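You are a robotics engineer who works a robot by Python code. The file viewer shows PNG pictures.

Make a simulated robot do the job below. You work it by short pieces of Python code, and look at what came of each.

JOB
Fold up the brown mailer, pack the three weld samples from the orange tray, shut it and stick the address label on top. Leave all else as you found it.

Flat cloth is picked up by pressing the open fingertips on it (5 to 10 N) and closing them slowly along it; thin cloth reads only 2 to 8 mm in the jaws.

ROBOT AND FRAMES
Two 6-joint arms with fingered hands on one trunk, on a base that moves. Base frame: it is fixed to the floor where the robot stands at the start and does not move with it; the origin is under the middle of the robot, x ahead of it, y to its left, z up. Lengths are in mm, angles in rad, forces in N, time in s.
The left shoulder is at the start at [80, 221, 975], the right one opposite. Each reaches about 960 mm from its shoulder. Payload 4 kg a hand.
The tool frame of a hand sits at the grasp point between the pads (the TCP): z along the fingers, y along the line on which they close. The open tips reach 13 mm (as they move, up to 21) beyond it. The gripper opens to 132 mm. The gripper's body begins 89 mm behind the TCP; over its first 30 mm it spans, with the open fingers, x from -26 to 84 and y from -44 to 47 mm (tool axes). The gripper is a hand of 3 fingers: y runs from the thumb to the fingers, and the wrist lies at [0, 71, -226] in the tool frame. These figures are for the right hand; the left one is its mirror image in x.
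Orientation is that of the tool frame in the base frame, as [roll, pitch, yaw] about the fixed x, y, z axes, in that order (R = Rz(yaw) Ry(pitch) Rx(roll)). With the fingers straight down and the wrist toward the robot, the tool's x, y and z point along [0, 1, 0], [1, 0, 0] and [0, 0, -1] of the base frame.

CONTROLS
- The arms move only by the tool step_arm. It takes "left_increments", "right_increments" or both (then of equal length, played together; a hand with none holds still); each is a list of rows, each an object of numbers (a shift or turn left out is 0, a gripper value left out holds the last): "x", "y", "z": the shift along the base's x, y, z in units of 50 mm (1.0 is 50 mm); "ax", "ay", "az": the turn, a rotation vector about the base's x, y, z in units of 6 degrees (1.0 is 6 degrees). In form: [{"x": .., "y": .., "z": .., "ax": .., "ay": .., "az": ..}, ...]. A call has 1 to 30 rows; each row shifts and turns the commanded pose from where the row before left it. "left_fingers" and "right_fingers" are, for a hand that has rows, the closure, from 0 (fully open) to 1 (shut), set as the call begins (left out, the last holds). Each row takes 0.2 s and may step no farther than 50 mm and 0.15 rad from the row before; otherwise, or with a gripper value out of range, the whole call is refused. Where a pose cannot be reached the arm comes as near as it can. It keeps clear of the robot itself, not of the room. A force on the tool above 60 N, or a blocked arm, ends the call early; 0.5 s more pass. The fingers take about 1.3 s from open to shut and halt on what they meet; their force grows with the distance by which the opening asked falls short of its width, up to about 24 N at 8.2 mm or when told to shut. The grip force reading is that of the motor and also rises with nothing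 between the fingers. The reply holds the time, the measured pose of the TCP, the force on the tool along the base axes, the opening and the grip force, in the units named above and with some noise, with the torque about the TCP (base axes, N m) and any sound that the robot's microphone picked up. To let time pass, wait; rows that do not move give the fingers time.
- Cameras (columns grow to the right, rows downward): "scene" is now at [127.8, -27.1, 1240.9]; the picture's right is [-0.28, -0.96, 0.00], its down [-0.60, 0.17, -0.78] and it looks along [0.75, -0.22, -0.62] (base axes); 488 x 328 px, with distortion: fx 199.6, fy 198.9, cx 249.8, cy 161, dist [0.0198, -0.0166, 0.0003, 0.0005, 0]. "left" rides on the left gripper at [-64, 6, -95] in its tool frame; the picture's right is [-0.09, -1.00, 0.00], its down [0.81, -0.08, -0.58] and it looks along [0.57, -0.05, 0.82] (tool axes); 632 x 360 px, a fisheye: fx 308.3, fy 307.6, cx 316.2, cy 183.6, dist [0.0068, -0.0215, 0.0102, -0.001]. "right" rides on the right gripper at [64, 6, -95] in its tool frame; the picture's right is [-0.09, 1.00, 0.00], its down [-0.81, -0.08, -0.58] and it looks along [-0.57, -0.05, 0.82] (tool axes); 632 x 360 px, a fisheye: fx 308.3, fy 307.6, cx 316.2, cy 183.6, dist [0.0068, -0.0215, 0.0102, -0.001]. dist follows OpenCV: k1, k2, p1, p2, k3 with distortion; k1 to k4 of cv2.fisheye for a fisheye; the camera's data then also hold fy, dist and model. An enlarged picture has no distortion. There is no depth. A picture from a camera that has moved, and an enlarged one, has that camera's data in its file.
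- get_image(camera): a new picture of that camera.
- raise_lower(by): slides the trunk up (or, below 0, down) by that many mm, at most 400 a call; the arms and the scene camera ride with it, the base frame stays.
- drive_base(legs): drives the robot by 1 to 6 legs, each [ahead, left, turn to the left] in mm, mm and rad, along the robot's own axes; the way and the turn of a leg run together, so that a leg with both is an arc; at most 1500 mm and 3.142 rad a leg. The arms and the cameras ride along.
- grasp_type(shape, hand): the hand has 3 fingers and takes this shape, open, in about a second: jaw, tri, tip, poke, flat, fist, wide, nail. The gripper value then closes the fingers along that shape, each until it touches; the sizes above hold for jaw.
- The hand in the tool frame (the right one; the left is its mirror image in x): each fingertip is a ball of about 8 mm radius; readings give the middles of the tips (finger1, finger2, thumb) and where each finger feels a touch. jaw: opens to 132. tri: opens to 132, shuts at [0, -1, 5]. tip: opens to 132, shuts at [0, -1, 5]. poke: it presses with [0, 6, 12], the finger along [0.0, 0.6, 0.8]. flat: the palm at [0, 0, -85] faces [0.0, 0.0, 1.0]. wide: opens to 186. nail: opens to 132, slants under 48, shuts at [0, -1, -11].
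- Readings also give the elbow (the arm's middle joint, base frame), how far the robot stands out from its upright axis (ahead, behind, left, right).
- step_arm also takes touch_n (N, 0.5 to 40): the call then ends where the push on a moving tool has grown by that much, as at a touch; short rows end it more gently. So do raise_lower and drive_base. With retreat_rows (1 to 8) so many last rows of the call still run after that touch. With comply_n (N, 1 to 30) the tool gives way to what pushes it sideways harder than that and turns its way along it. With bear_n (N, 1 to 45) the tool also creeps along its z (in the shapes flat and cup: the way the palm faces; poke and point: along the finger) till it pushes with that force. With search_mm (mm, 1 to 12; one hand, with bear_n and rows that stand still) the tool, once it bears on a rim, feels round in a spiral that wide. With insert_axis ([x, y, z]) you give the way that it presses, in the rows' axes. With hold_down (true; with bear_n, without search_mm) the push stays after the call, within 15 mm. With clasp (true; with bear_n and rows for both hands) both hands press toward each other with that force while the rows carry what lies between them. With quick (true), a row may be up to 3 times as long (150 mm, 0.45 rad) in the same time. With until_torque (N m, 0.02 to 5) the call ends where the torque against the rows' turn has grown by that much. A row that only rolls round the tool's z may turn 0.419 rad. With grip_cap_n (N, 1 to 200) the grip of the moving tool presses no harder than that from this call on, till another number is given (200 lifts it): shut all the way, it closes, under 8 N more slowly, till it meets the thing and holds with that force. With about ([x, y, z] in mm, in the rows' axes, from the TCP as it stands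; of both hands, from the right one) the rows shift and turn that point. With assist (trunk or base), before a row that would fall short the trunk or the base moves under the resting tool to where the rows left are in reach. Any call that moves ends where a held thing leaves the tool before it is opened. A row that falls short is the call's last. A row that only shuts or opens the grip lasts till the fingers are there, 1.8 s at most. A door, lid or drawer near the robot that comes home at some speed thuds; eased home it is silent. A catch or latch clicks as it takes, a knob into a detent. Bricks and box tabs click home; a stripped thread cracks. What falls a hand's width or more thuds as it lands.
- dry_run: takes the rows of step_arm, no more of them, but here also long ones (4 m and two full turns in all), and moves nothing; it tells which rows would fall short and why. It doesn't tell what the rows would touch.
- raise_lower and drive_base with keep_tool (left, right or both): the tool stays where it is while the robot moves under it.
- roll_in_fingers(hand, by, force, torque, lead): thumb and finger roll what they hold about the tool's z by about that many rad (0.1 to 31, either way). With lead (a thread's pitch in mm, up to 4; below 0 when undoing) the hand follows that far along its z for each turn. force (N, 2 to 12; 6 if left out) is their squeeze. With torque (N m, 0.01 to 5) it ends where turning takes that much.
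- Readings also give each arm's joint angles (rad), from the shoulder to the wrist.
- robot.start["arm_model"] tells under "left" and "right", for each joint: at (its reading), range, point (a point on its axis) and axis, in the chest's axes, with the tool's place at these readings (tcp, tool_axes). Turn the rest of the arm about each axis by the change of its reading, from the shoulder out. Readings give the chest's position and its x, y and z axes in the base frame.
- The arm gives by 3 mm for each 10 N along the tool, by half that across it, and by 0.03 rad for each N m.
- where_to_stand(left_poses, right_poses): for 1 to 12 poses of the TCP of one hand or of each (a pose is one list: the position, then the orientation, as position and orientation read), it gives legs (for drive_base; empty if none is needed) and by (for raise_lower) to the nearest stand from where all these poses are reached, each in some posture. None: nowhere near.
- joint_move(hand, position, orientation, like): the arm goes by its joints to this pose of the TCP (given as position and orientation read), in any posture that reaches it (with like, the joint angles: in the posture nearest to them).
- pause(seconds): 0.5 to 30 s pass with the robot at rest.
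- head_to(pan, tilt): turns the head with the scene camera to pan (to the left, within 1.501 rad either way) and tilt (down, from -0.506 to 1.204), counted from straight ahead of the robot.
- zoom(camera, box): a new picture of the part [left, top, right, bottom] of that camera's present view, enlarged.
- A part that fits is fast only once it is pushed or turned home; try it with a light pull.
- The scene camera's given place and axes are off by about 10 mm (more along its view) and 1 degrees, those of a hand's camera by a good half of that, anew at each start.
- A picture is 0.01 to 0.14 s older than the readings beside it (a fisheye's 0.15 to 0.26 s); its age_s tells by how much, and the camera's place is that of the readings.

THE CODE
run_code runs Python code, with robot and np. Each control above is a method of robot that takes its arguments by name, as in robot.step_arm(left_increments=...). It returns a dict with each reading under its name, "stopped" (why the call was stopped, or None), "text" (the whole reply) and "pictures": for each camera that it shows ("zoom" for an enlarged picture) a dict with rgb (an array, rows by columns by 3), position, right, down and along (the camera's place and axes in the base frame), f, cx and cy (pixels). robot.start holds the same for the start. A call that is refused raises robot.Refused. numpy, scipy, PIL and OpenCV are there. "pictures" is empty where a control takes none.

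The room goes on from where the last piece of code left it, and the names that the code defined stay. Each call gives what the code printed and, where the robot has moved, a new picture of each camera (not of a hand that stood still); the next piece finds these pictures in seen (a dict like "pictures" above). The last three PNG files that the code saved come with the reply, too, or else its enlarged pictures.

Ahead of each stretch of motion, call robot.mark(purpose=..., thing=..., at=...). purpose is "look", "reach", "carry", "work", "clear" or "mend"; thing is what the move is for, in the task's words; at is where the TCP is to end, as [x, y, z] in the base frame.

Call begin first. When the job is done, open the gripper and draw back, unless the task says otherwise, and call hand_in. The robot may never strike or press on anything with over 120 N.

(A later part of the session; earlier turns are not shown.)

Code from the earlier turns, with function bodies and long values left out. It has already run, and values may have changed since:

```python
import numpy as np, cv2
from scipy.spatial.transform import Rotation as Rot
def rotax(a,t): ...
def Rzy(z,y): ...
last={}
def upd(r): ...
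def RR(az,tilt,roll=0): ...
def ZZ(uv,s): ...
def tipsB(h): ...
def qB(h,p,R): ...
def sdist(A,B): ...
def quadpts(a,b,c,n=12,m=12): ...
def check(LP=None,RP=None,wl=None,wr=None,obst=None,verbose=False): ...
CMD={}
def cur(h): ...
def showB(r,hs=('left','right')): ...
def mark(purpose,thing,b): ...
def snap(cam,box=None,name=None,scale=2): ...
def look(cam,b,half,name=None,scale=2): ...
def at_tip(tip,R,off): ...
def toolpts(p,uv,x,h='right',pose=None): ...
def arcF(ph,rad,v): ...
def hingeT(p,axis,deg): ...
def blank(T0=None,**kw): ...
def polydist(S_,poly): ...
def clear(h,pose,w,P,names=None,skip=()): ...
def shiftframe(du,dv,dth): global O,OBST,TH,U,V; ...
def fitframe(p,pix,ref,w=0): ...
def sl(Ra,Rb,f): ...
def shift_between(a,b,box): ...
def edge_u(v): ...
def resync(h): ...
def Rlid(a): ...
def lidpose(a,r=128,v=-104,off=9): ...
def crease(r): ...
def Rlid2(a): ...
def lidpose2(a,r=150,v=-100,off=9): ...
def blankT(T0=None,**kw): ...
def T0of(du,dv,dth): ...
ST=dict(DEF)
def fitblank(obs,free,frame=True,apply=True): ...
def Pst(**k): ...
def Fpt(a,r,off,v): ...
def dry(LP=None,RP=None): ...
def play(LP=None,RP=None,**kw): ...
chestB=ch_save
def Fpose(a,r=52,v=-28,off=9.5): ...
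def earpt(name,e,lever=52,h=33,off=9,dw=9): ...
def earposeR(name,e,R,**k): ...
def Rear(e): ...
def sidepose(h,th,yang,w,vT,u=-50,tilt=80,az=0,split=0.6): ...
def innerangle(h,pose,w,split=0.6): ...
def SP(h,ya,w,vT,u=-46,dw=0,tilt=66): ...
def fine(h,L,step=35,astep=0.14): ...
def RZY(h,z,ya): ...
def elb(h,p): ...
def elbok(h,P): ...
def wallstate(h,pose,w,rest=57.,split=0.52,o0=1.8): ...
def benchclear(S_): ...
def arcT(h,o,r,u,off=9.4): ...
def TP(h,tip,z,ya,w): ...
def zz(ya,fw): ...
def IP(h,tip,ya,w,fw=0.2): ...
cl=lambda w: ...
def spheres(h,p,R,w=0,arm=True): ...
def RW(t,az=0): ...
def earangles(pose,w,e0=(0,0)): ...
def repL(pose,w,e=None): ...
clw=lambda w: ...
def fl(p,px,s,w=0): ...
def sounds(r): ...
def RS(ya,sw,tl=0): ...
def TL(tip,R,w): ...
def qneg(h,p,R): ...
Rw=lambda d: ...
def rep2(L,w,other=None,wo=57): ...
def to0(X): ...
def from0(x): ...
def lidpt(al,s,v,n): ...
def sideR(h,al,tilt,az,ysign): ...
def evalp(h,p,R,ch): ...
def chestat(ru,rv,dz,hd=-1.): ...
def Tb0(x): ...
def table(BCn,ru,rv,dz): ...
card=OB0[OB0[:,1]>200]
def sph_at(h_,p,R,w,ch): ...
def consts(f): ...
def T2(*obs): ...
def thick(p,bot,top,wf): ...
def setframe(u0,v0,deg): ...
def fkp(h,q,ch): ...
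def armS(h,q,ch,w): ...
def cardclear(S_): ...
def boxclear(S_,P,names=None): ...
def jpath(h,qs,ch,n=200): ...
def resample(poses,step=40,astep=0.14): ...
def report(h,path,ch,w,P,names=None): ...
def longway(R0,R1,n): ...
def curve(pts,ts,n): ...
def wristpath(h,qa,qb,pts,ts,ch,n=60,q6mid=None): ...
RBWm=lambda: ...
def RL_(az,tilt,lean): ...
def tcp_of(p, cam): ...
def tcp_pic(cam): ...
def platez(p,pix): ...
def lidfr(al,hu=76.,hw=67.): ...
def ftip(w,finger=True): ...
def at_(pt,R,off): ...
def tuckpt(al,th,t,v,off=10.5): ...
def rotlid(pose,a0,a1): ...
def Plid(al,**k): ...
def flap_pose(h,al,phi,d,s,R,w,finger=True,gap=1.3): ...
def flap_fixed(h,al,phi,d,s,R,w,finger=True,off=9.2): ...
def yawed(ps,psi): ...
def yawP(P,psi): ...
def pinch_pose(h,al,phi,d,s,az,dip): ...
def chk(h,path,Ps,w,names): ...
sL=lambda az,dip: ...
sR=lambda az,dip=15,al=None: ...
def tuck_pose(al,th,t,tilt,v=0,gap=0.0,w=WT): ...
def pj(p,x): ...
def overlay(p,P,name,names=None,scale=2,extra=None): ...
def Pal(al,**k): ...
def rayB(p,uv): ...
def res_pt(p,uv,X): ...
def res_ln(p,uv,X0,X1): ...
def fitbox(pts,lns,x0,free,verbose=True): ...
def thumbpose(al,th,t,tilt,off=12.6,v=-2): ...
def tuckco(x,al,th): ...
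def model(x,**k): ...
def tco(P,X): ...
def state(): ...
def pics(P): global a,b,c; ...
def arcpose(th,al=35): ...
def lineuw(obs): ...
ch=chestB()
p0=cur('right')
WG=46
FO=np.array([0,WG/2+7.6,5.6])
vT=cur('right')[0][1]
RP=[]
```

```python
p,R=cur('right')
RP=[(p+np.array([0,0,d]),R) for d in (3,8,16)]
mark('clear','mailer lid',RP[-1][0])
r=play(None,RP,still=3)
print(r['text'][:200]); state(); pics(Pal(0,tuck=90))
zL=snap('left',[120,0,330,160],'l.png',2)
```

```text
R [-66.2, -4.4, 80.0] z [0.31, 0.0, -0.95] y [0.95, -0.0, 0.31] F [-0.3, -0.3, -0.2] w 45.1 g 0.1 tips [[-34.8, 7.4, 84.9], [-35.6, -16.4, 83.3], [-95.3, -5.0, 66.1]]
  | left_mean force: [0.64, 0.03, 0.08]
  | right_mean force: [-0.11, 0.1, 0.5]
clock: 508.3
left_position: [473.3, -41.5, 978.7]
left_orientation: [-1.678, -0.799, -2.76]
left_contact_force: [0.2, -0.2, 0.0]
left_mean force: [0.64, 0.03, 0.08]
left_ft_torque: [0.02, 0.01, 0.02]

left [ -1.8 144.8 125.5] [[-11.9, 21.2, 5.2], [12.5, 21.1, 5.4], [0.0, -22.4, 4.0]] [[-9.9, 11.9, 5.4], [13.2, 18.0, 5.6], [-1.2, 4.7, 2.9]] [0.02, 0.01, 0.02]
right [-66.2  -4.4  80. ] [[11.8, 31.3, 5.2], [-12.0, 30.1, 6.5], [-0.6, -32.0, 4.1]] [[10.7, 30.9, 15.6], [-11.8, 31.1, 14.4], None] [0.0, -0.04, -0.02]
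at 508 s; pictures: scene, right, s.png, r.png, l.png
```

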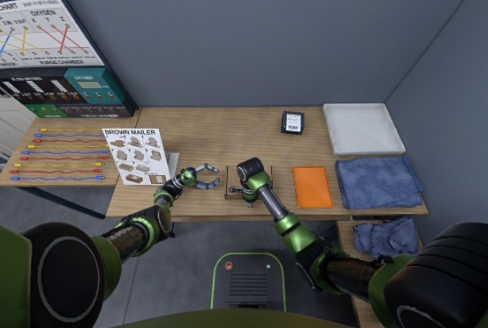

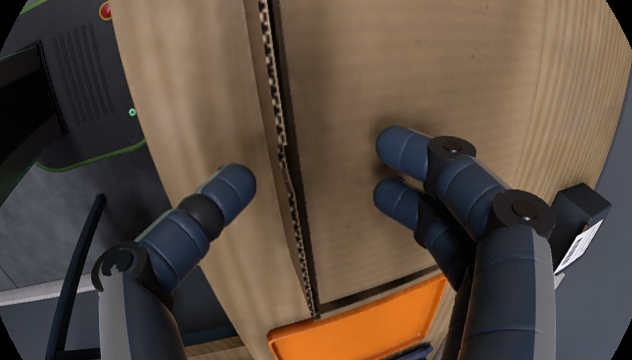

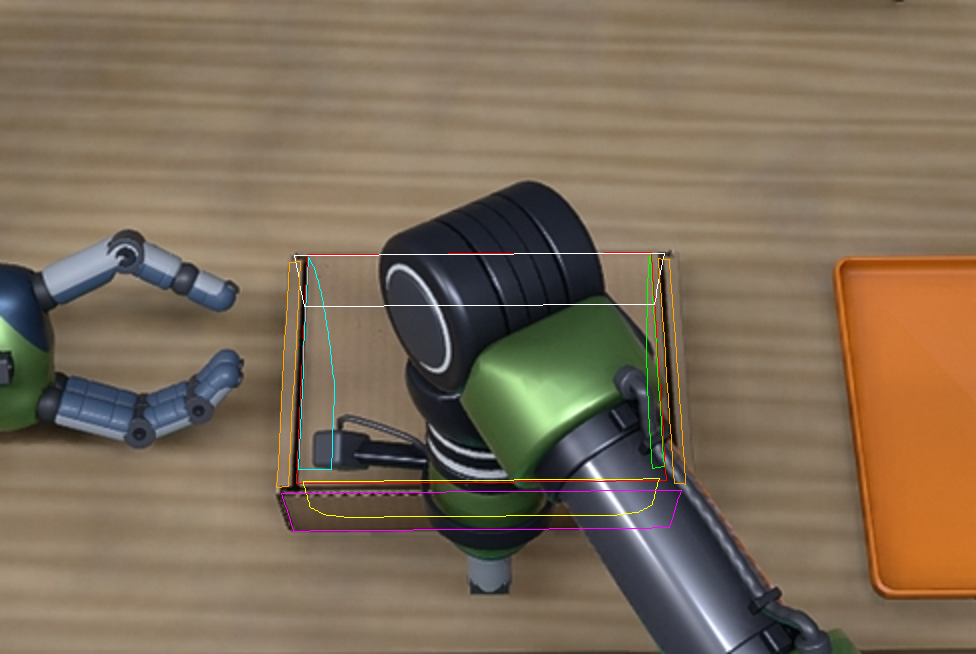

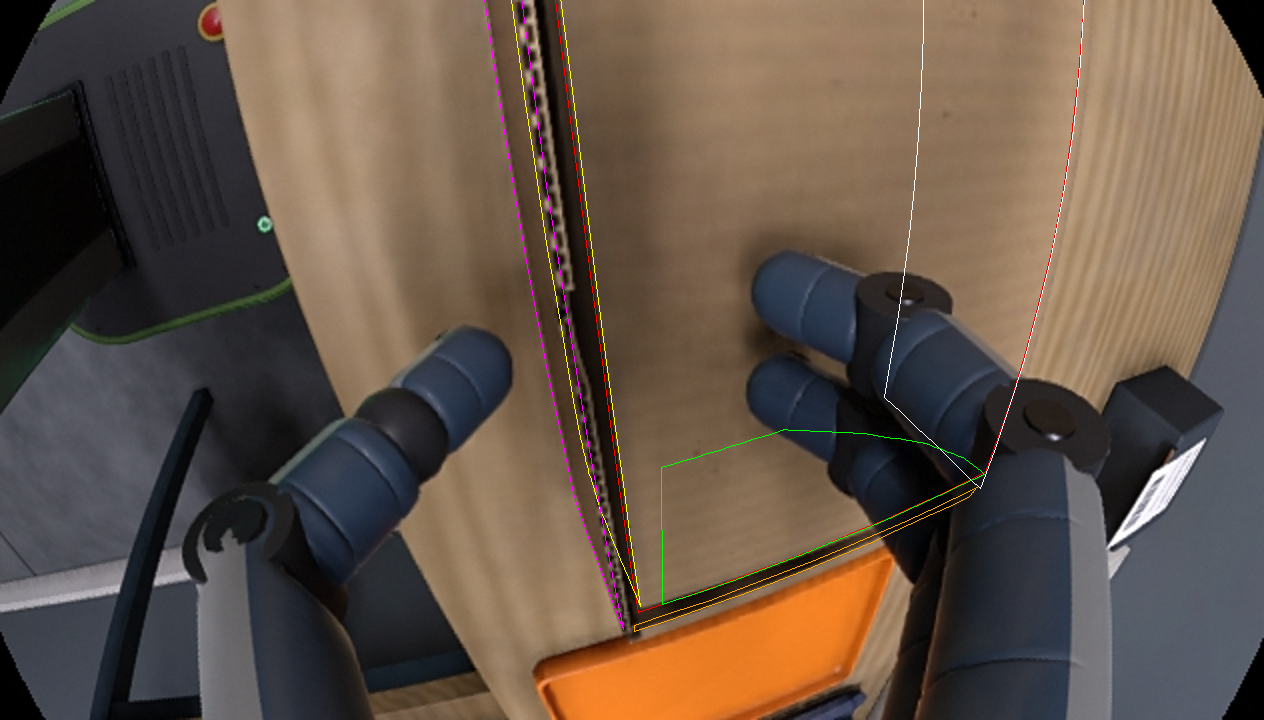

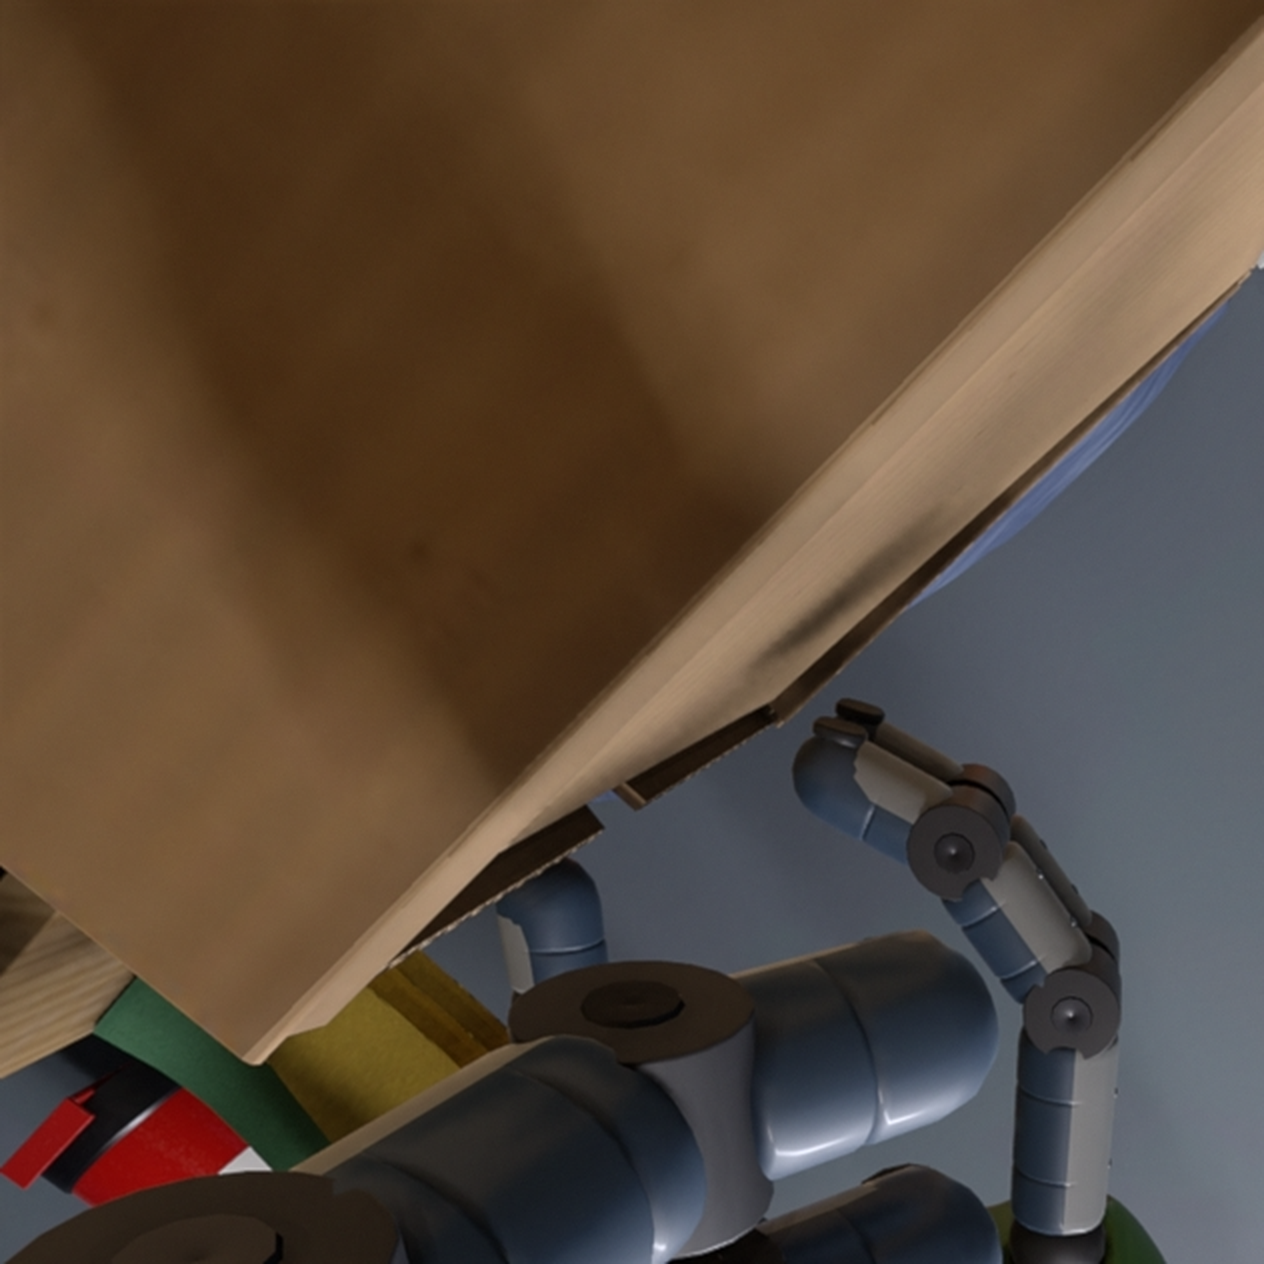

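```python
zD=snap('scene',[272,104,316,142],'s.png',2)
zDr=snap('right',[535,165,631,300],'r.png',2)
zC=snap('scene',[105,150,175,190],'l.png',2)
print(last['chest position'] if 'chest position' in last else [k for k in last])
```

```text
[24.9, -276.2, 1564.2]
at 508 s; pictures: s.png, r.png, l.png
```

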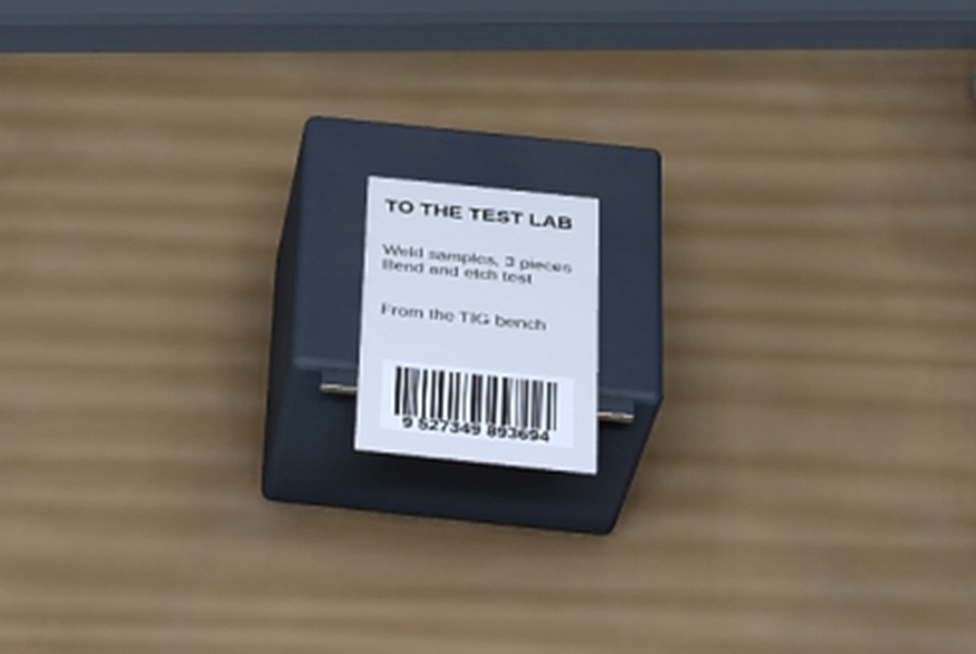

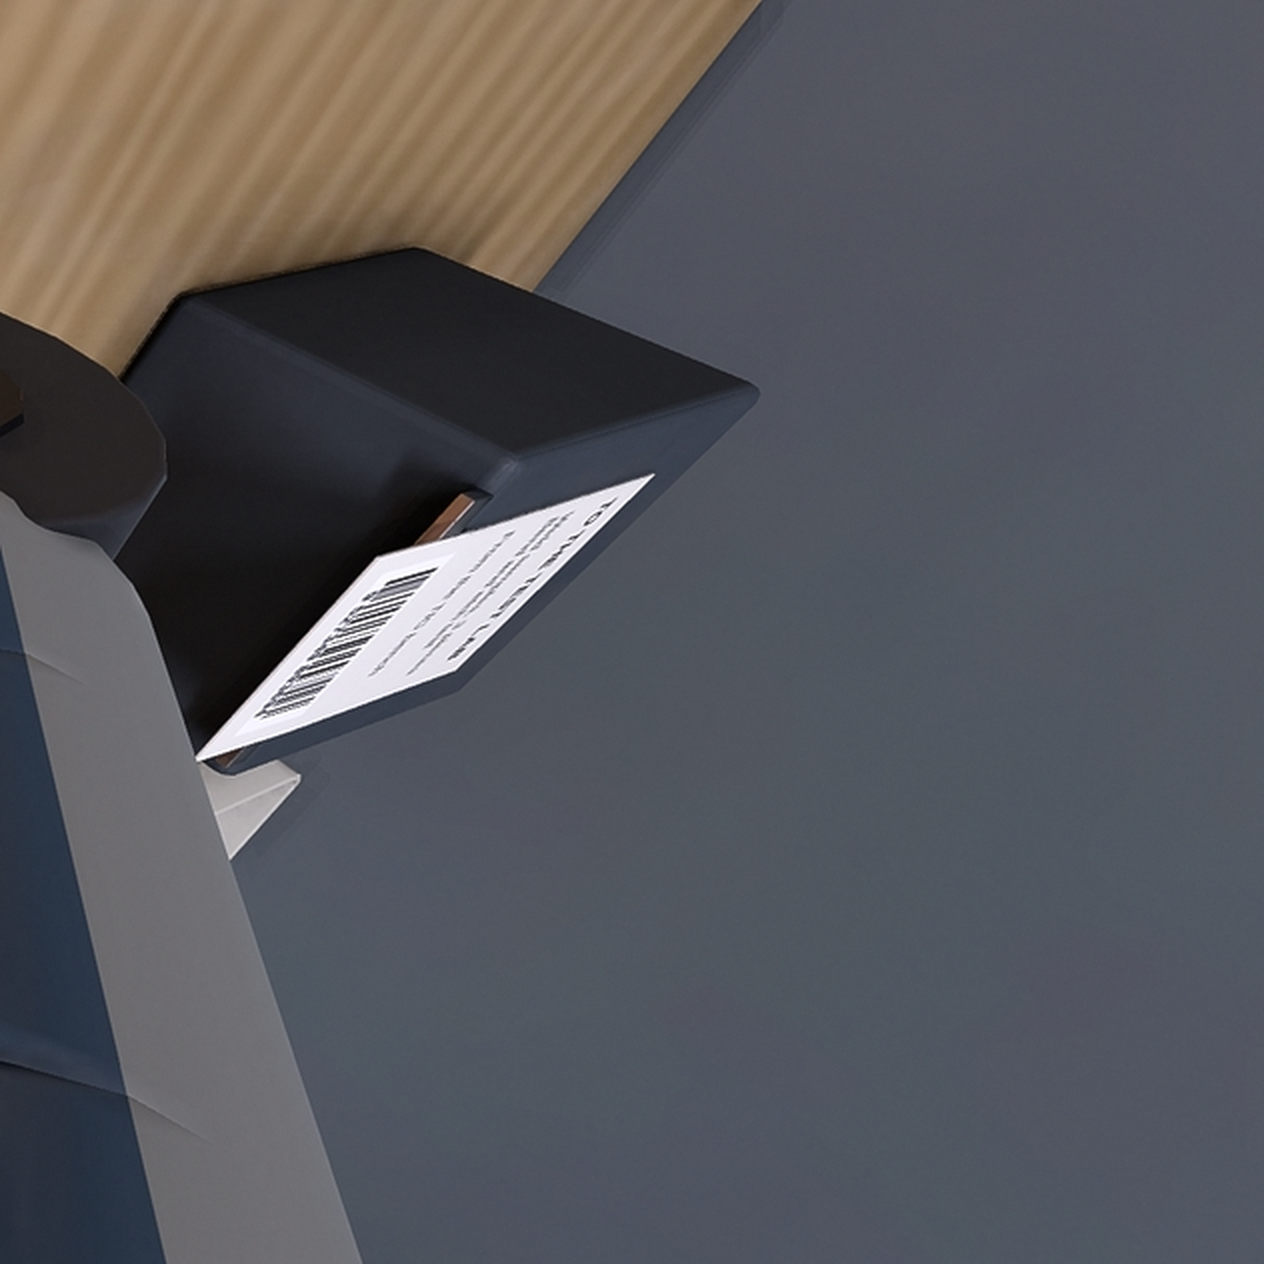

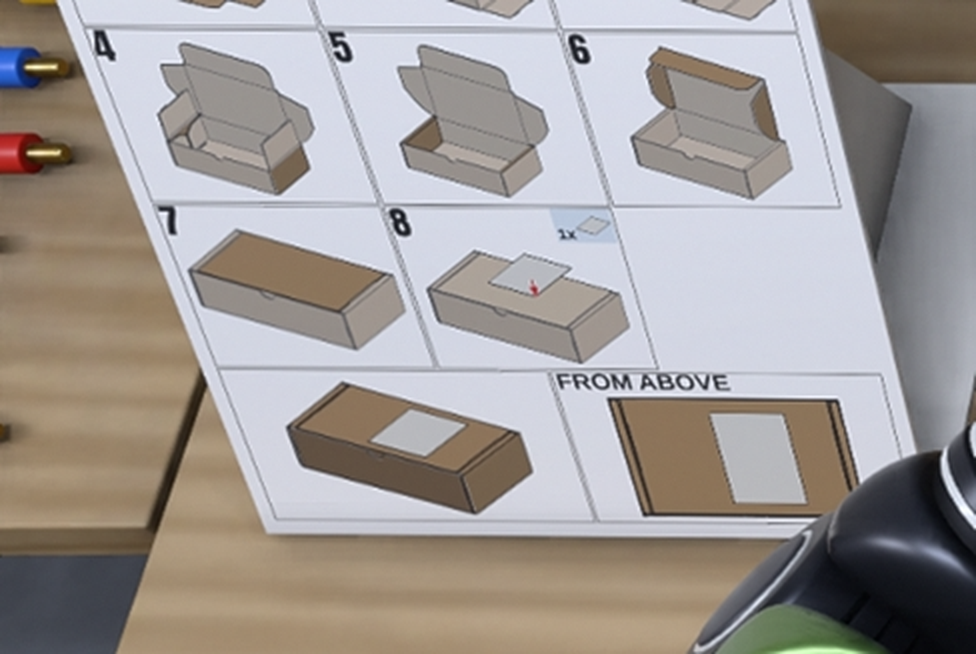

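```python
def triB(obs):
    A=np.zeros((3,3));bb=np.zeros(3);L=[]
    for p,uv in obs:
        o,d=rayB(p,ZZ(uv,2)); M=np.eye(3)-np.outer(d,d); A+=M; bb+=M@o; L.append((o,M))
    X=np.linalg.solve(A,bb); return X,[round(float(np.linalg.norm(M@(X-o))),1) for o,M in L]
LAB={}
for n,u1,u2 in (('FL',(355,449),(379,557)),('FR',(596,473),(196,759)),('BL',(369,177),(655,475)),('BR',(598,198),(450,672)),('lipL',(320,388),(468,495)),('dFLtop',(296,360),(513,462)),('dBLtop',(310,117),(759,390)),('dFLbot',(263,497),(181,294))):
    X,e=triB([(zD,u1),(zDr,u2)]); LAB[n]=X; print(n,X.round(1),e)
print(np.linalg.norm(LAB['FL']-LAB['FR']),np.linalg.norm(LAB['FL']-LAB['BL']),np.degrees(np.arctan2(*(LAB['BL']+LAB['BR']-LAB['FL']-LAB['FR'])[[1,0]])))
import cv2
Hm=cv2.getPerspectiveTransform(np.float32([[609,398],[837,400],[868,517],[644,515]]),np.float32([[77,118],[77,-118],[-77,-118],[-77,118]]))
print(cv2.perspectiveTransform(np.float32([[[710,412],[784,414],[808,504],[735,502]]]),Hm).round(0))
# side profile of label's left edge
n_=np.cross(LAB['BL']-LAB['FL'],[0,0,1.]); n_/=np.linalg.norm(n_)
for uv in ((379,557),(420,546),(460,536),(500,524),(550,508),(600,492),(655,475)):
    o,d=rayB(zDr,ZZ(uv,2)); print((o+d*((LAB['FL']-o)@n_)/(d@n_)).round(1))
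zDr2=snap('right',[560,215,612,265],'r.png',2)
```

```text
FL [ 294.5 -203.8   71.8] [1.7, 1.7]
FR [ 285.5 -279.4   71.2] [2.1, 2.1]
BL [ 407.3 -219.3   72.9] [1.7, 1.7]
BR [ 397.9 -295.5   72.2] [1.0, 1.0]
lipL [ 320.6 -195.2   70.1] [1.8, 1.8]
dFLtop [ 332.1 -188.9   69.7] [1.4, 1.4]
dBLtop [ 436.6 -202.6   70.2] [1.7, 1.7]
dFLbot [ 332.1 -187.9   -2.5] [1.7, 1.7]
76.16035067649085 113.81692308316565 -8.004872824629441
[[[ 60.  17.]
  [ 58. -59.]
  [-60. -58.]
  [-58.  18.]]]
[ 298.1 -204.3   71.6]
[ 313.1 -206.3   72. ]
[ 327.7 -208.3   72.6]
[ 343.7 -210.5   72.7]
[ 364.9 -213.5   72.7]
[ 386.8 -216.5   72.6]
[ 411.6 -219.9   72.7]
at 508 s; pictures: r.png
```

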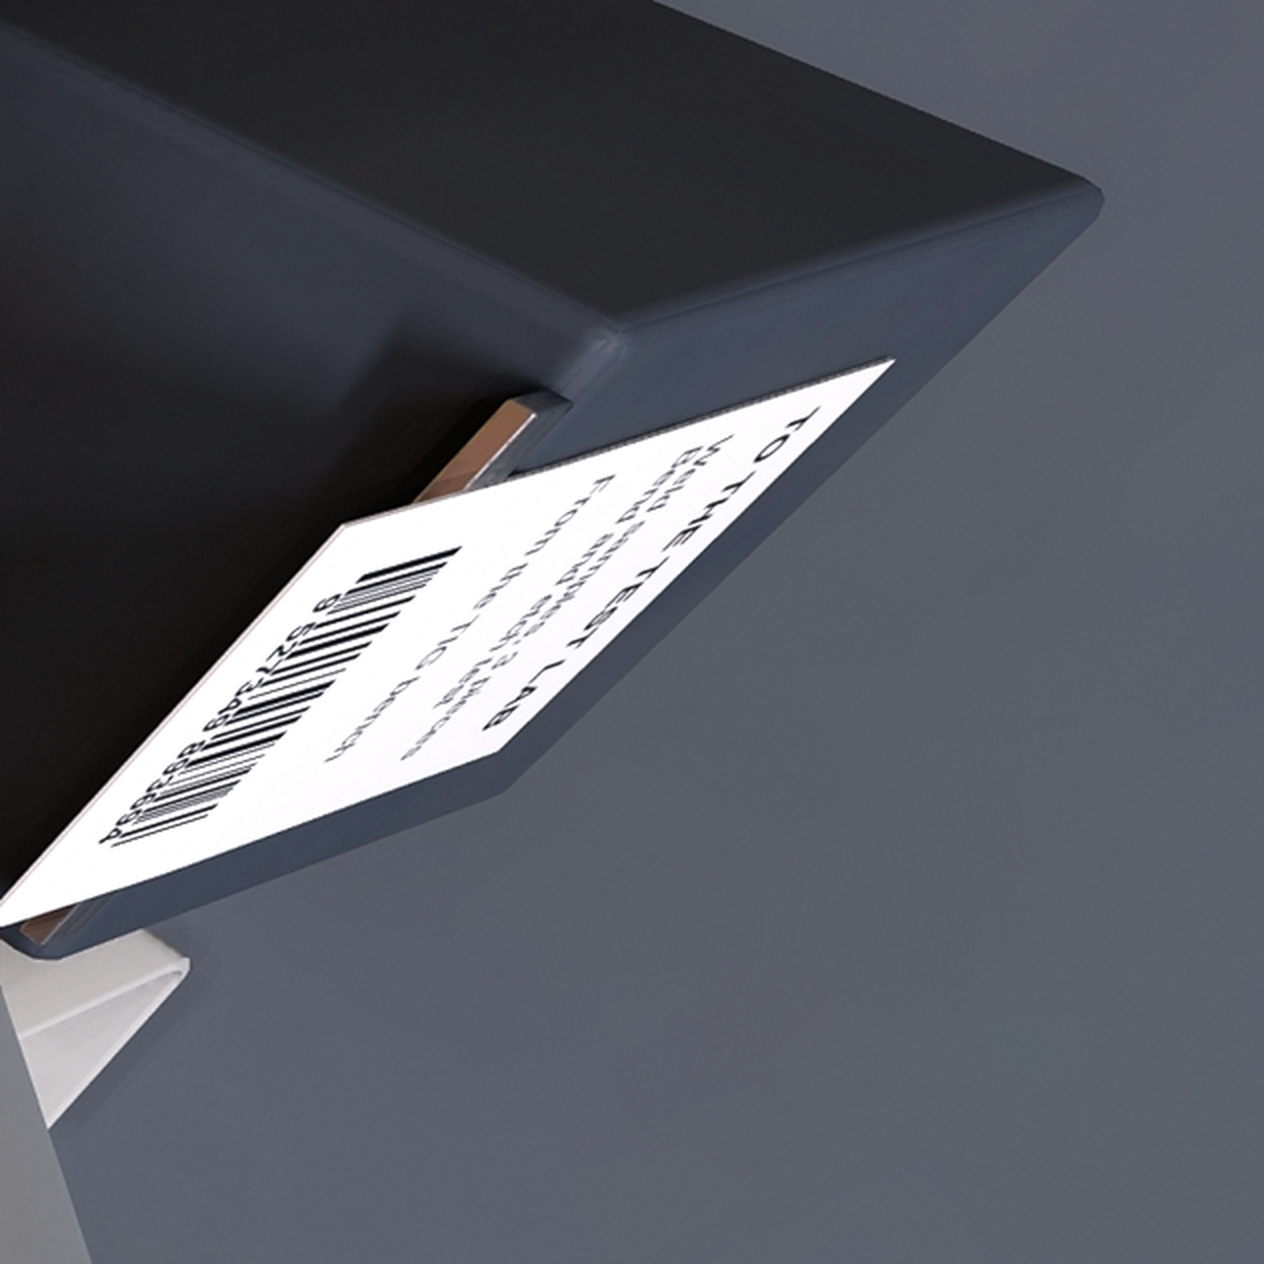

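```python
ch=chestB(); print(ch[0])
LF=(LAB['FL']+LAB['FR'])/2; azL=-7.3; dL_=Rw(azL)@np.array([1,0,0.])
gL=LF+dL_*14; gL[2]=71.5
def chz(dz): return (ch[0]+np.array([0,0,dz]),ch[1])
for dz in (0,-30,-50,-70,-100):
    out=[]
    for tl in (55,62,68,74,80):
        R=RR(azL,tl); m,q=evalp('right',gL-R[:,2]*4.5,R,chz(dz)); out.append((tl,round(float(m),2),None if q is None else round(float(q[3]),2)))
    print(dz,out)
for dz in (0,-30,-50,-70):
    out=[]
    for tl in (55,62,68,74,80):
        R=RR(0,tl); m,q=evalp('right',np.array([-45,-20,96.]),R,chz(dz)); out.append((tl,round(float(m),2),None if q is None else np.round(q,2)[[0,1,3,4,5,6]].tolist()))
    print('put',dz,out)
print(robot.start['arm_model']['right'][0] if isinstance(robot.start['arm_model']['right'],list) else [j['range'] for j in robot.start['arm_model']['right']['joints']])
```

```text
[-489.40702205    9.26380945  711.02305551]
0 [(55, -9.0, None), (62, -9.0, None), (68, -9.0, None), (74, -9.0, None), (80, -9.0, None)]
-30 [(55, 0.51, 0.54), (62, 0.59, 0.63), (68, 0.61, 0.64), (74, 0.57, 0.61), (80, 0.48, 0.51)]
-50 [(55, 0.67, 0.7), (62, 0.73, 0.77), (68, 0.75, 0.79), (74, 0.73, 0.77), (80, 0.67, 0.71)]
-70 [(55, 0.78, 0.82), (62, 0.84, 0.88), (68, 0.86, 0.9), (74, 0.85, 0.89), (80, 0.81, 0.84)]
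-100 [(55, 0.75, 0.95), (62, 0.88, 1.01), (68, 1.0, 1.03), (74, 1.0, 1.03), (80, 0.97, 1.0)]
put 0 [(55, 0.68, [-0.72, -0.21, 1.74, -0.17, -1.33, 0.73]), (62, 0.82, [-0.77, -0.25, 1.71, -0.28, -1.19, 0.82]), (68, 0.89, [-0.81, -0.27, 1.67, -0.39, -1.08, 0.92]), (74, 0.88, [-0.85, -0.28, 1.62, -0.52, -0.99, 1.05]), (80, 0.88, [-0.89, -0.28, 1.55, -0.68, -0.91, 1.2])]
put -30 [(55, 0.59, [-0.72, -0.22, 1.83, -0.17, -1.41, 0.71]), (62, 0.73, [-0.77, -0.26, 1.81, -0.27, -1.27, 0.8]), (68, 0.79, [-0.81, -0.28, 1.78, -0.37, -1.16, 0.89]), (74, 0.84, [-0.85, -0.3, 1.73, -0.5, -1.06, 1.0]), (80, 0.85, [-0.89, -0.3, 1.67, -0.64, -0.97, 1.13])]
put -50 [(55, 0.54, [-0.72, -0.22, 1.89, -0.17, -1.47, 0.7]), (62, 0.68, [-0.77, -0.27, 1.87, -0.27, -1.33, 0.78]), (68, 0.72, [-0.81, -0.29, 1.84, -0.37, -1.22, 0.86]), (74, 0.77, [-0.85, -0.31, 1.8, -0.48, -1.11, 0.97]), (80, 0.83, [-0.89, -0.32, 1.74, -0.62, -1.02, 1.09])]
put -70 [(55, 0.48, [-0.72, -0.22, 1.95, -0.17, -1.53, 0.69]), (62, 0.62, [-0.77, -0.27, 1.93, -0.26, -1.39, 0.76]), (68, 0.66, [-0.81, -0.3, 1.9, -0.36, -1.27, 0.84]), (74, 0.7, [-0.85, -0.32, 1.86, -0.47, -1.16, 0.94]), (80, 0.76, [-0.89, -0.33, 1.81, -0.6, -1.07, 1.06])]
Traceback (most recent call last):
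  File "code289", line 15, in <module>
    print(robot.start['arm_model']['right'][0] if isinstance(robot.start['arm_model']['right'],list) else [j['range'] for j in robot.start['arm_model']['right']['joints']])
                                                                                                                               ~~~~~~~~~~~~~~~~~~~~~~~~~~~~~~~~~^^^^^^^^^^
KeyError: 'joints'
at 508 s; pictures: none, as the robot has not moved
```

```python
pL,RL=cur('left'); qL=np.array(last['left_joint angles']); print(qL)
def Ldown(dip,az=0,roll=0):
    d=np.radians(dip); z=Rw(az)@np.array([0,-np.cos(d),-np.sin(d)]); y=Rw(az)@np.array([-1.,0,0]); return Rzy(z,y)@rotax([0,0,1],np.radians(roll))
print(Ldown(4,5,-44).round(2),Ldown(4,5,44).round(2),RL.round(2))
for dip in (35,45,55,65):
  for az in (0,20,40):
    out=[]
    for roll in (-60,-30,0,30,60):
        R=Ldown(dip,az,roll); m,q=evalp('left',np.array([45,-20,78.]),R,chz(-50))
        if q is None: out.append((roll,None)); continue
        S_=armS('left',q,chz(-50),0); out.append((roll,round(float(m),2),np.round(q[[4,5,6]],1).tolist(),int(cardclear(S_))))
    print(dip,az,out)
```

```text
[ 0.417  0.302  0.     0.475  2.004 -1.707  1.651]
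[[ 0.7  -0.71  0.09]
 [ 0.01 -0.11 -0.99]
 [ 0.72  0.69 -0.07]] [[-0.69 -0.72  0.09]
 [-0.11 -0.01 -0.99]
 [ 0.72 -0.69 -0.07]] [[-0.69 -0.72  0.09]
 [-0.11 -0.02 -0.99]
 [ 0.72 -0.69 -0.07]]
35 0 [(-60, 0.83, [0.2, -1.2, -1.7], 218), (-30, 0.71, [0.4, -0.8, -2.3], 211), (0, -0.12, [1.0, -0.7, 3.1], 190), (30, 0.77, [1.5, -0.8, 2.2], 161), (60, 0.81, [1.7, -1.2, 1.6], 134)]
35 20 [(-60, 0.87, [0.0, -1.1, -1.3], 257), (-30, 0.97, [-0.0, -0.7, -1.6], 261), (0, 0.64, [0.3, -0.4, -2.4], 248), (30, 0.73, [1.6, -0.4, 2.3], 220), (60, 0.99, [1.9, -0.8, 1.6], 186)]
35 40 [(-60, 0.83, [-0.2, -1.2, -0.8], 293), (-30, 0.93, [-0.5, -0.9, -1.0], 291), (0, 0.97, [-0.8, -0.5, -1.1], 293), (30, 0.99, [-1.7, -0.2, -0.6], 278), (60, 0.35, [2.5, -0.3, 1.0], 256)]
45 0 [(-60, 0.73, [0.0, -1.3, -1.7], 253), (-30, 0.85, [0.2, -0.9, -2.2], 243), (0, 0.07, [0.6, -0.7, -2.9], 219), (30, 0.57, [1.2, -0.8, 2.4], 187), (60, 0.89, [1.5, -1.1, 1.8], 157)]
45 20 [(-60, 0.7, [-0.1, -1.3, -1.2], 282), (-30, 0.94, [-0.2, -0.9, -1.6], 283), (0, 0.86, [-0.0, -0.5, -2.1], 271), (30, 0.15, [0.9, -0.4, 2.9], 242), (60, 1.12, [1.5, -0.7, 1.9], 207)]
45 40 [(-60, 0.61, [-0.2, -1.4, -0.8], 303), (-30, 0.9, [-0.5, -1.1, -1.0], 301), (0, 0.93, [-0.7, -0.7, -1.3], 304), (30, 0.96, [-0.8, -0.3, -1.6], 282), (60, 1.01, [1.6, -0.2, 1.9], 271)]
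55 0 [(-60, 0.63, [-0.1, -1.4, -1.6], 290), (-30, 0.94, [-0.0, -1.0, -2.1], 278), (0, 0.25, [0.3, -0.8, -2.8], 252), (30, 0.37, [0.9, -0.8, 2.6], 217), (60, 0.94, [1.3, -1.1, 2.0], 185)]
55 20 [(-60, 0.54, [-0.2, -1.5, -1.2], 297), (-30, 0.89, [-0.3, -1.1, -1.6], 298), (0, 0.93, [-0.2, -0.7, -2.1], 284), (30, -0.02, [0.4, -0.5, -3.0], 266), (60, 0.81, [1.1, -0.7, 2.2], 230)]
55 40 [(-60, 0.42, [-0.3, -1.6, -0.8], 315), (-30, 0.7, [-0.5, -1.3, -1.1], 313), (0, 0.92, [-0.6, -0.9, -1.5], 313), (30, 0.92, [-0.5, -0.5, -1.9], 288), (60, 0.01, [0.4, -0.3, 3.0], 281)]
65 0 [(-60, 0.53, [-0.3, -1.5, -1.6], 309), (-30, 0.87, [-0.2, -1.1, -2.0], 297), (0, 0.37, [0.1, -0.9, -2.6], 280), (30, 0.18, [0.6, -0.8, 2.8], 250), (60, 0.89, [1.0, -1.0, 2.1], 217)]
65 20 [(-60, 0.4, [-0.4, -1.6, -1.2], 314), (-30, 0.73, [-0.4, -1.3, -1.6], 316), (0, 0.94, [-0.3, -0.9, -2.1], 294), (30, 0.18, [0.1, -0.7, -2.8], 282), (60, 0.51, [0.8, -0.7, 2.5], 256)]
65 40 [(-60, 0.26, [-0.4, -1.7, -0.8], 327), (-30, 0.53, [-0.6, -1.5, -1.2], 326), (0, 0.88, [-0.6, -1.1, -1.6], 321), (30, 0.91, [-0.5, -0.7, -2.1], 296), (60, -0.03, [0.1, -0.5, -3.0], 290)]
at 508 s; pictures: none, as the robot has not moved
```

```python
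ST.update(lid=180-89+1,tuck=88)
PB=Pal(0,tuck=88)
Rg=RR(azL,72); pg=gL-Rg[:,2]*4.5
pR,R0=cur('right')
pre=pg-Rg[:,2]*85+np.array([0,0,50.])
pts=[pR,pR+np.array([6,-8,42.]),np.array([20,-85,165.]),np.array([130,-185,165.]),pre]
ps=curve(pts,[0,0.16,0.48,0.78,1],14)
from scipy.spatial.transform import Slerp
def slerp(Ra,Rb,f): return Slerp([0,1],Rot.from_matrix([Ra,Rb]))(np.clip(f,0,1)).as_matrix()
RP=[(p,slerp(R0,Rg,(i-0.7)/11.5)) for i,p in enumerate(ps)][1:]
report('right',RP,ch,40,PB,['lid','F','bR'])
print([round(float(np.linalg.norm(a_[0]-b_[0]))) for a_,b_ in zip([cur('right')]+RP[:-1],RP)])
pL,RL=cur('left'); RLw=Ldown(48,15,55); pLw=np.array([25,135,200.])
LP=[(pL+(pLw-pL)*f,slerp(RL,RLw,f)) for f in np.linspace(0,1,10)[1:]]
report('left',LP,ch,26,PB,['lid','bL'])
print(dry(LP,RP))
```

```text
0 [-64.  -5. 105.] z [ 0.33 -0.   -0.94] m 0.01 [-0.56  0.05  1.64  0.2  -1.99  0.6 ] F 22.3 card 350 low 85
1 [-60. -10. 123.] z [ 0.41 -0.01 -0.91] m 0.03 [-0.57  0.01  1.73  0.16 -1.98  0.62] F 35.7 card 360 low 101
2 [-51. -20. 137.] z [ 0.48 -0.02 -0.88] m 0.06 [-0.57 -0.02  1.79  0.1  -1.95  0.61] lid 46.5 card 369 low 113
3 [-33. -37. 150.] z [ 0.55 -0.03 -0.83] m 0.10 [-0.54 -0.04  1.84  0.05 -1.91  0.57] lid 57.4 card 380 low 124
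4 [-10. -58. 160.] z [ 0.62 -0.04 -0.79] m 0.16 [-0.48 -0.05  1.86  0.   -1.85  0.51] lid 65.6 card 392 low 132
5 [ 14. -80. 165.] z [ 0.68 -0.05 -0.73] m 0.24 [-0.42 -0.06  1.86 -0.04 -1.77  0.46] lid 69.0 card 404 low 135
6 [  39. -103.  165.] z [ 0.74 -0.06 -0.67] m 0.34 [-0.36 -0.06  1.84 -0.07 -1.67  0.4 ] bR 66.1 card 418 low 134
7 [  66. -130.  165.] z [ 0.79 -0.07 -0.61] m 0.45 [-0.29 -0.05  1.8  -0.09 -1.55  0.34] bR 68.0 card 436 low 133
8 [  96. -158.  165.] z [ 0.83 -0.08 -0.54] m 0.57 [-0.21 -0.03  1.75 -0.09 -1.43  0.28] bR 78.0 card 456 low 132
9 [ 126. -182.  165.] z [ 0.88 -0.1  -0.47] m 0.70 [-0.15 -0.    1.68 -0.1  -1.31  0.24] bR 91.2 card 474 low 131
10 [ 156. -201.  163.] z [ 0.91 -0.11 -0.4 ] m 0.83 [-0.1   0.04  1.58 -0.1  -1.17  0.21] bR 101.8 card 488 low 128
11 [ 187. -218.  157.] z [ 0.94 -0.12 -0.32] m 0.99 [-0.06  0.1   1.45 -0.1  -1.02  0.2 ] bR 113.1 card 502 low 119
12 [ 219. -233.  149.] z [ 0.94 -0.12 -0.31] m 1.06 [-0.03  0.18  1.31 -0.09 -0.94  0.17] bR 118.8 card 516 low 111
[23, 19, 19, 28, 33, 33, 33, 39, 41, 39, 36, 36, 36]
0 [ -0. 142. 134.] z [ 0.1  -0.98 -0.16] m 0.41 [ 0.41  0.18  0.76  1.97 -1.6   1.75] bL 43.2 card 65 low 55
1 [  3. 141. 142.] z [ 0.11 -0.96 -0.24] m 0.49 [ 0.4   0.11  0.96  1.91 -1.52  1.82] bL 51.0 card 78 low 83
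2 [  6. 141. 150.] z [ 0.12 -0.94 -0.32] m 0.56 [ 0.39  0.06  1.12  1.84 -1.45  1.87] bL 59.0 card 91 low 110
3 [  9. 140. 159.] z [ 0.13 -0.91 -0.4 ] m 0.62 [ 0.38  0.02  1.25  1.76 -1.39  1.92] bL 67.3 card 104 low 127
4 [ 12. 139. 167.] z [ 0.14 -0.87 -0.48] m 0.67 [ 0.37 -0.01  1.37  1.68 -1.34  1.97] bL 75.8 card 117 low 137
5 [ 16. 138. 175.] z [ 0.15 -0.82 -0.55] m 0.71 [ 0.34 -0.03  1.48  1.59 -1.29  2.01] bL 84.5 card 122 low 146
6 [ 19. 137. 183.] z [ 0.16 -0.77 -0.62] m 0.75 [ 0.32 -0.05  1.57  1.5  -1.25  2.06] bL 93.4 card 127 low 155
7 [ 22. 136. 192.] z [ 0.16 -0.71 -0.68] m 0.79 [ 0.29 -0.07  1.66  1.4  -1.22  2.11] bL 102.4 card 134 low 164
8 [ 25. 135. 200.] z [ 0.17 -0.65 -0.74] m 0.81 [ 0.25 -0.07  1.74  1.29 -1.19  2.17] bL 111.6 card 141 low 173
True
at 508 s; pictures: scene
```

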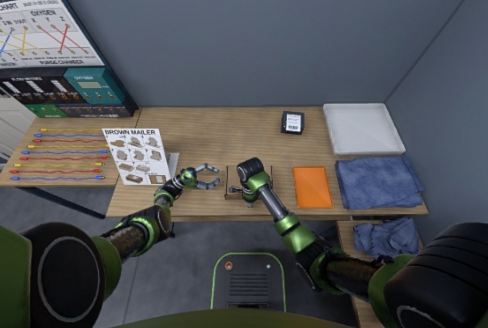

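```python
RP=[(p,slerp(R0,Rg,(i+0.2)/12.2)) for i,p in enumerate(ps)][1:]
print([round(float(evalp('right',p,R,ch)[0]),2) for p,R in RP[:4]], [round(float(np.linalg.norm(Rot.from_matrix(a_[1].T@b_[1]).as_rotvec())),3) for a_,b_ in zip([cur('right')]+RP[:3],RP[:4])])
mark('reach','address label',pre-np.array([0,0,50.]))
r=play(LP,RP,lf=cl(0.5),rf=cl(26))
r=upd(robot.raise_lower(by=-50)); CMD.clear(); showB(r); ch=chestB(); print(ch[0],cur('right')[0],cur('left')[0])
a=snap('scene',[200,100,320,215],'s.png',2); c=snap('right',None,'r.png',2)
```

```text
[0.07, 0.09, 0.12, 0.16] [0.093, 0.078, 0.078, 0.078]
L [25.3, 134.7, 200.6] z [0.18, -0.64, -0.75] y [-0.71, 0.44, -0.55] F [-0.8, 0.6, -0.3] w 0.0 g 11.6 tips [[31.9, 140.8, 190.7], [14.3, 126.9, 199.8], [27.5, 130.5, 199.9]]
R [221.5, -233.9, 147.6] z [0.95, -0.12, -0.3] y [0.3, -0.04, 0.95] F [-0.5, 0.2, 0.2] w 26.6 g 0.0 tips [[234.1, -223.1, 165.8], [231.1, -247.1, 166.2], [218.1, -233.6, 125.6]]
L [27.1, 135.6, 150.9] z [0.18, -0.64, -0.75] y [-0.71, 0.44, -0.55] F [-0.7, -0.8, 0.5] w 0.0 g 12.3 tips [[33.8, 141.7, 141.0], [16.1, 127.8, 150.1], [29.3, 131.4, 150.2]]
R [221.5, -233.2, 98.0] z [0.95, -0.12, -0.3] y [0.3, -0.04, 0.95] F [-0.2, 0.0, -0.2] w 26.6 g 0.2 tips [[233.7, -222.5, 115.5], [231.0, -246.4, 116.6], [218.0, -232.9, 76.0]]
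[-488.69462154    8.29299252  662.72305551] [ 221.476688   -233.16715141   98.02305551] [ 27.13784648 135.63864393 150.92305551]
at 516 s; pictures: scene, right, left, s.png, r.png
```

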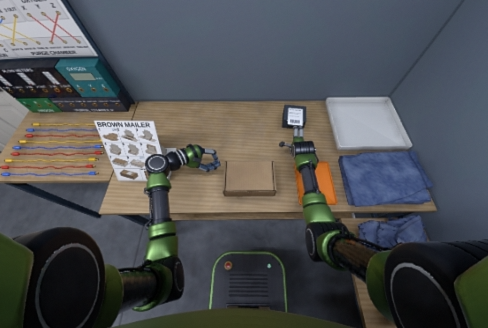

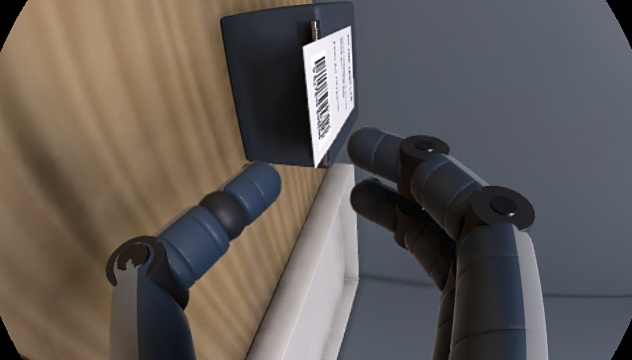

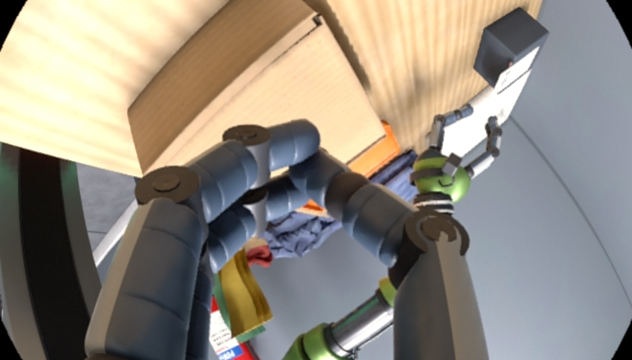

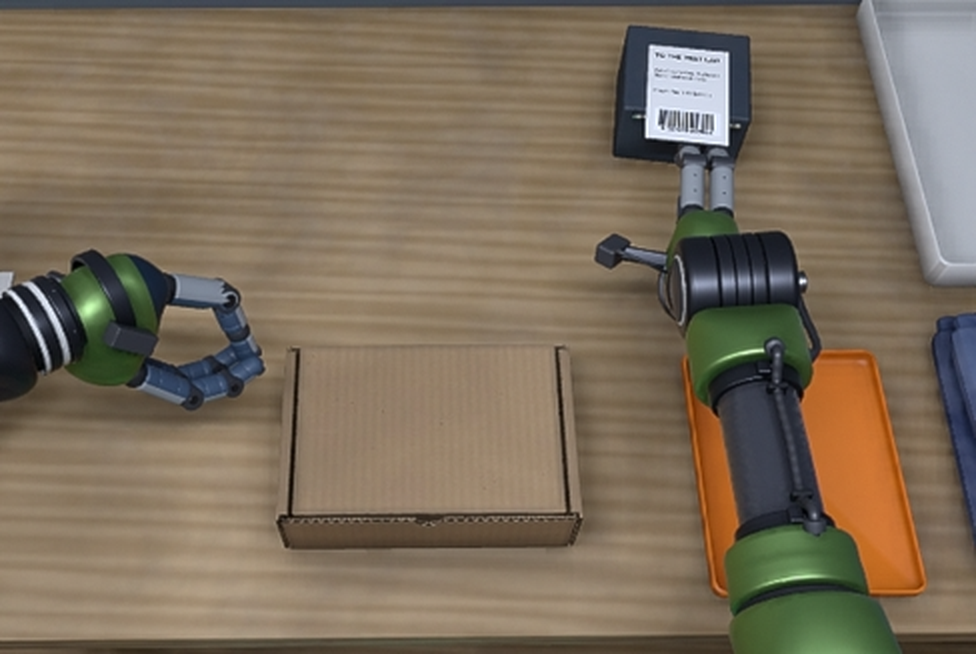

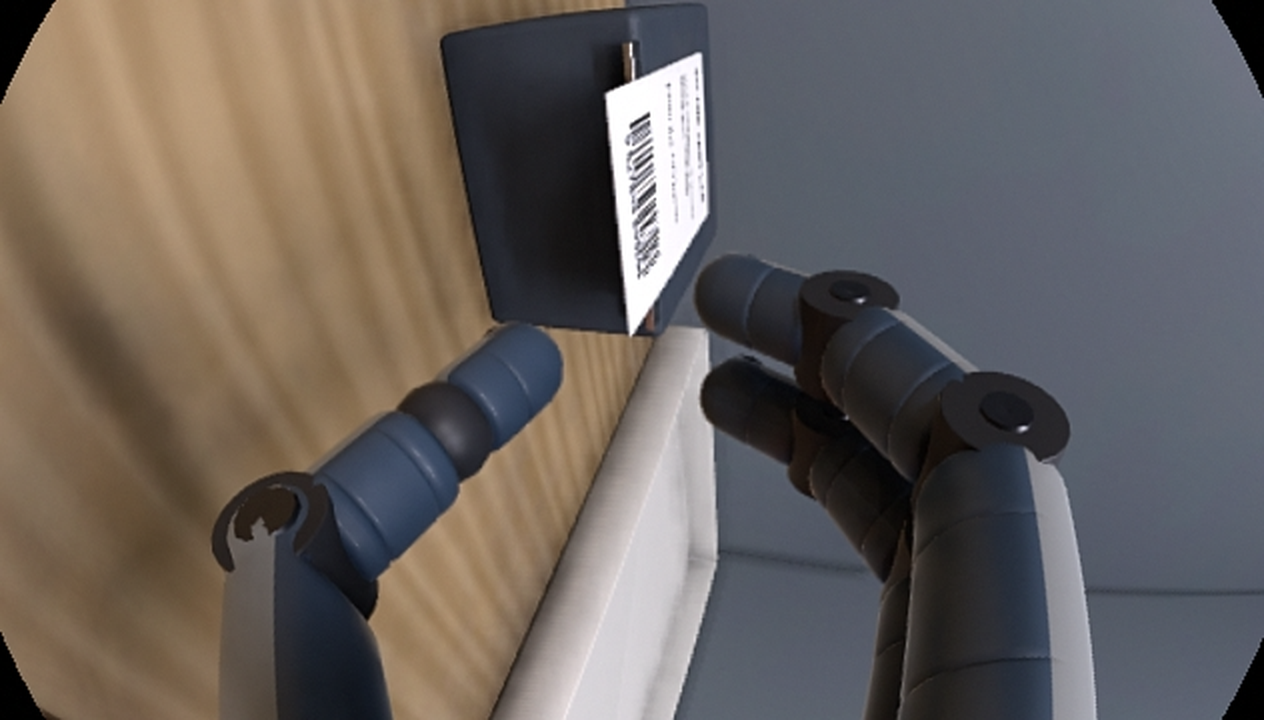

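```python
for n,u1,u2,u3,u4 in (('FL',(355,449),(379,557),(606,92),(645,137)),('FR',(596,473),(196,759),(630,334),(727,145)),('BL',(369,177),(655,475),(701,53),(648,44)),('BR',(598,198),(450,672),(709,213),(729,52)),('lipL',(320,388),(468,495),(630,43),(633,116))):
    X,e=triB([(zD,u1),(zDr,u2),(c,u3),(a,u4)]); X2,e2=triB([(zDr,u2),(c,u3)]); X3,e3=triB([(a,u4),(c,u3)]); LAB[n]=X3; print(n,X.round(1),e,X2.round(1),e2,X3.round(1),e3)
for uv in ((606,92),(630,334),(630,43)):
    o,d=rayB(c,ZZ(uv,2)); print([(o+d*(w_-o[2])/d[2]).round(1) for w_ in (70,72)])
pts=[(a,(286,348),'bL',3),(a,(570,347),'bR',3),(a,(281,519),'F',2),(a,(579,517),'F',1),(a,(289,547),'F',3),(a,(572,545),'F',0),(a,(300,347),'lid',3),(a,(555,346),'lid',0),(a,(294,513),'lid',2),(a,(565,511),'lid',1)]
x0=fitbox(pts,[],[0,0,0,89,0,90,90,0,0],[0,1,2])
```

```text
FL [ 294.7 -203.7   71.3] [1.7, 1.7, 1.2, 0.8] [ 294.4 -202.2   71.8] [0.8, 0.8] [ 295.6 -203.9   70.4] [0.9, 0.9]
FR [ 285.4 -279.3   70.8] [2.0, 2.2, 0.4, 0.3] [ 281.  -274.    72.9] [1.1, 1.1] [ 285.5 -279.3   70.4] [0.1, 0.1]
BL [ 408.  -219.1   72.5] [2.1, 1.3, 0.9, 0.6] [ 408.8 -218.5   72.5] [0.7, 0.7] [ 409.8 -219.    71.6] [0.2, 0.2]
BR [ 398.4 -295.6   72. ] [1.2, 0.8, 1.2, 0.8] [ 395.9 -292.9   72.9] [0.1, 0.1] [ 399.2 -295.7   71.8] [0.9, 0.9]
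lipL [ 320.6 -195.3   70.2] [1.8, 1.8, 0.7, 0.9] [ 323.4 -195.    69.8] [0.3, 0.3] [ 320.4 -195.3   70.5] [0.8, 0.8]
[array([ 296.8, -203.2,   70. ]), array([ 291.8, -201.8,   72. ])]
[array([ 286.5, -280. ,   70. ]), array([ 281.9, -276.1,   72. ])]
[array([ 321.9, -194.8,   70. ]), array([ 316.1, -193.6,   72. ])]
[ 1.8 -2.6 -0.  89.   0.  90.  90.   0.   0. ] [4.8, 4.0, 2.2, 2.6, 3.2, 4.6, 2.7, 1.7, 1.4, 1.4]
at 516 s; pictures: none, as the robot has not moved
```

```python
LF=np.array([290.2,-241.5,70.8]); gL=LF+dL_*14; gL[2]=71
pg=gL-Rg[:,2]*4.5
p0=cur('right')[0]
ps=curve([p0,pg-dL_*50+np.array([0,0,13.]),pg-dL_*22+np.array([0,0,3.]),pg],[0,0.33,0.66,1],6)
RP=[(p,Rg) for p in ps[1:]]
print([p.round(0) for p,_ in RP])
mark('reach','address label',pg)
r=play(None,RP,still=2)
c=snap('right',None,'r.png',2); zR=snap('right',[250,100,420,240],'l.png',2)
```

```text
[array([ 239., -235.,   90.]), array([ 256., -237.,   83.]), array([ 273., -239.,   77.]), array([ 288., -241.,   74.]), array([ 300., -243.,   72.])]
R [299.2, -242.8, 71.2] z [0.94, -0.13, -0.31] y [0.31, -0.04, 0.95] F [-0.5, 0.7, 0.0] w 26.6 g 0.1 tips [[312.5, -232.2, 89.9], [308.8, -256.1, 89.7], [295.5, -242.4, 49.3]]
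  | left_mean force: [0.22, -0.24, 0.12]
  | right_mean force: [0.06, 0.11, -0.08]
at 521 s; pictures: scene, right, r.png, l.png
```

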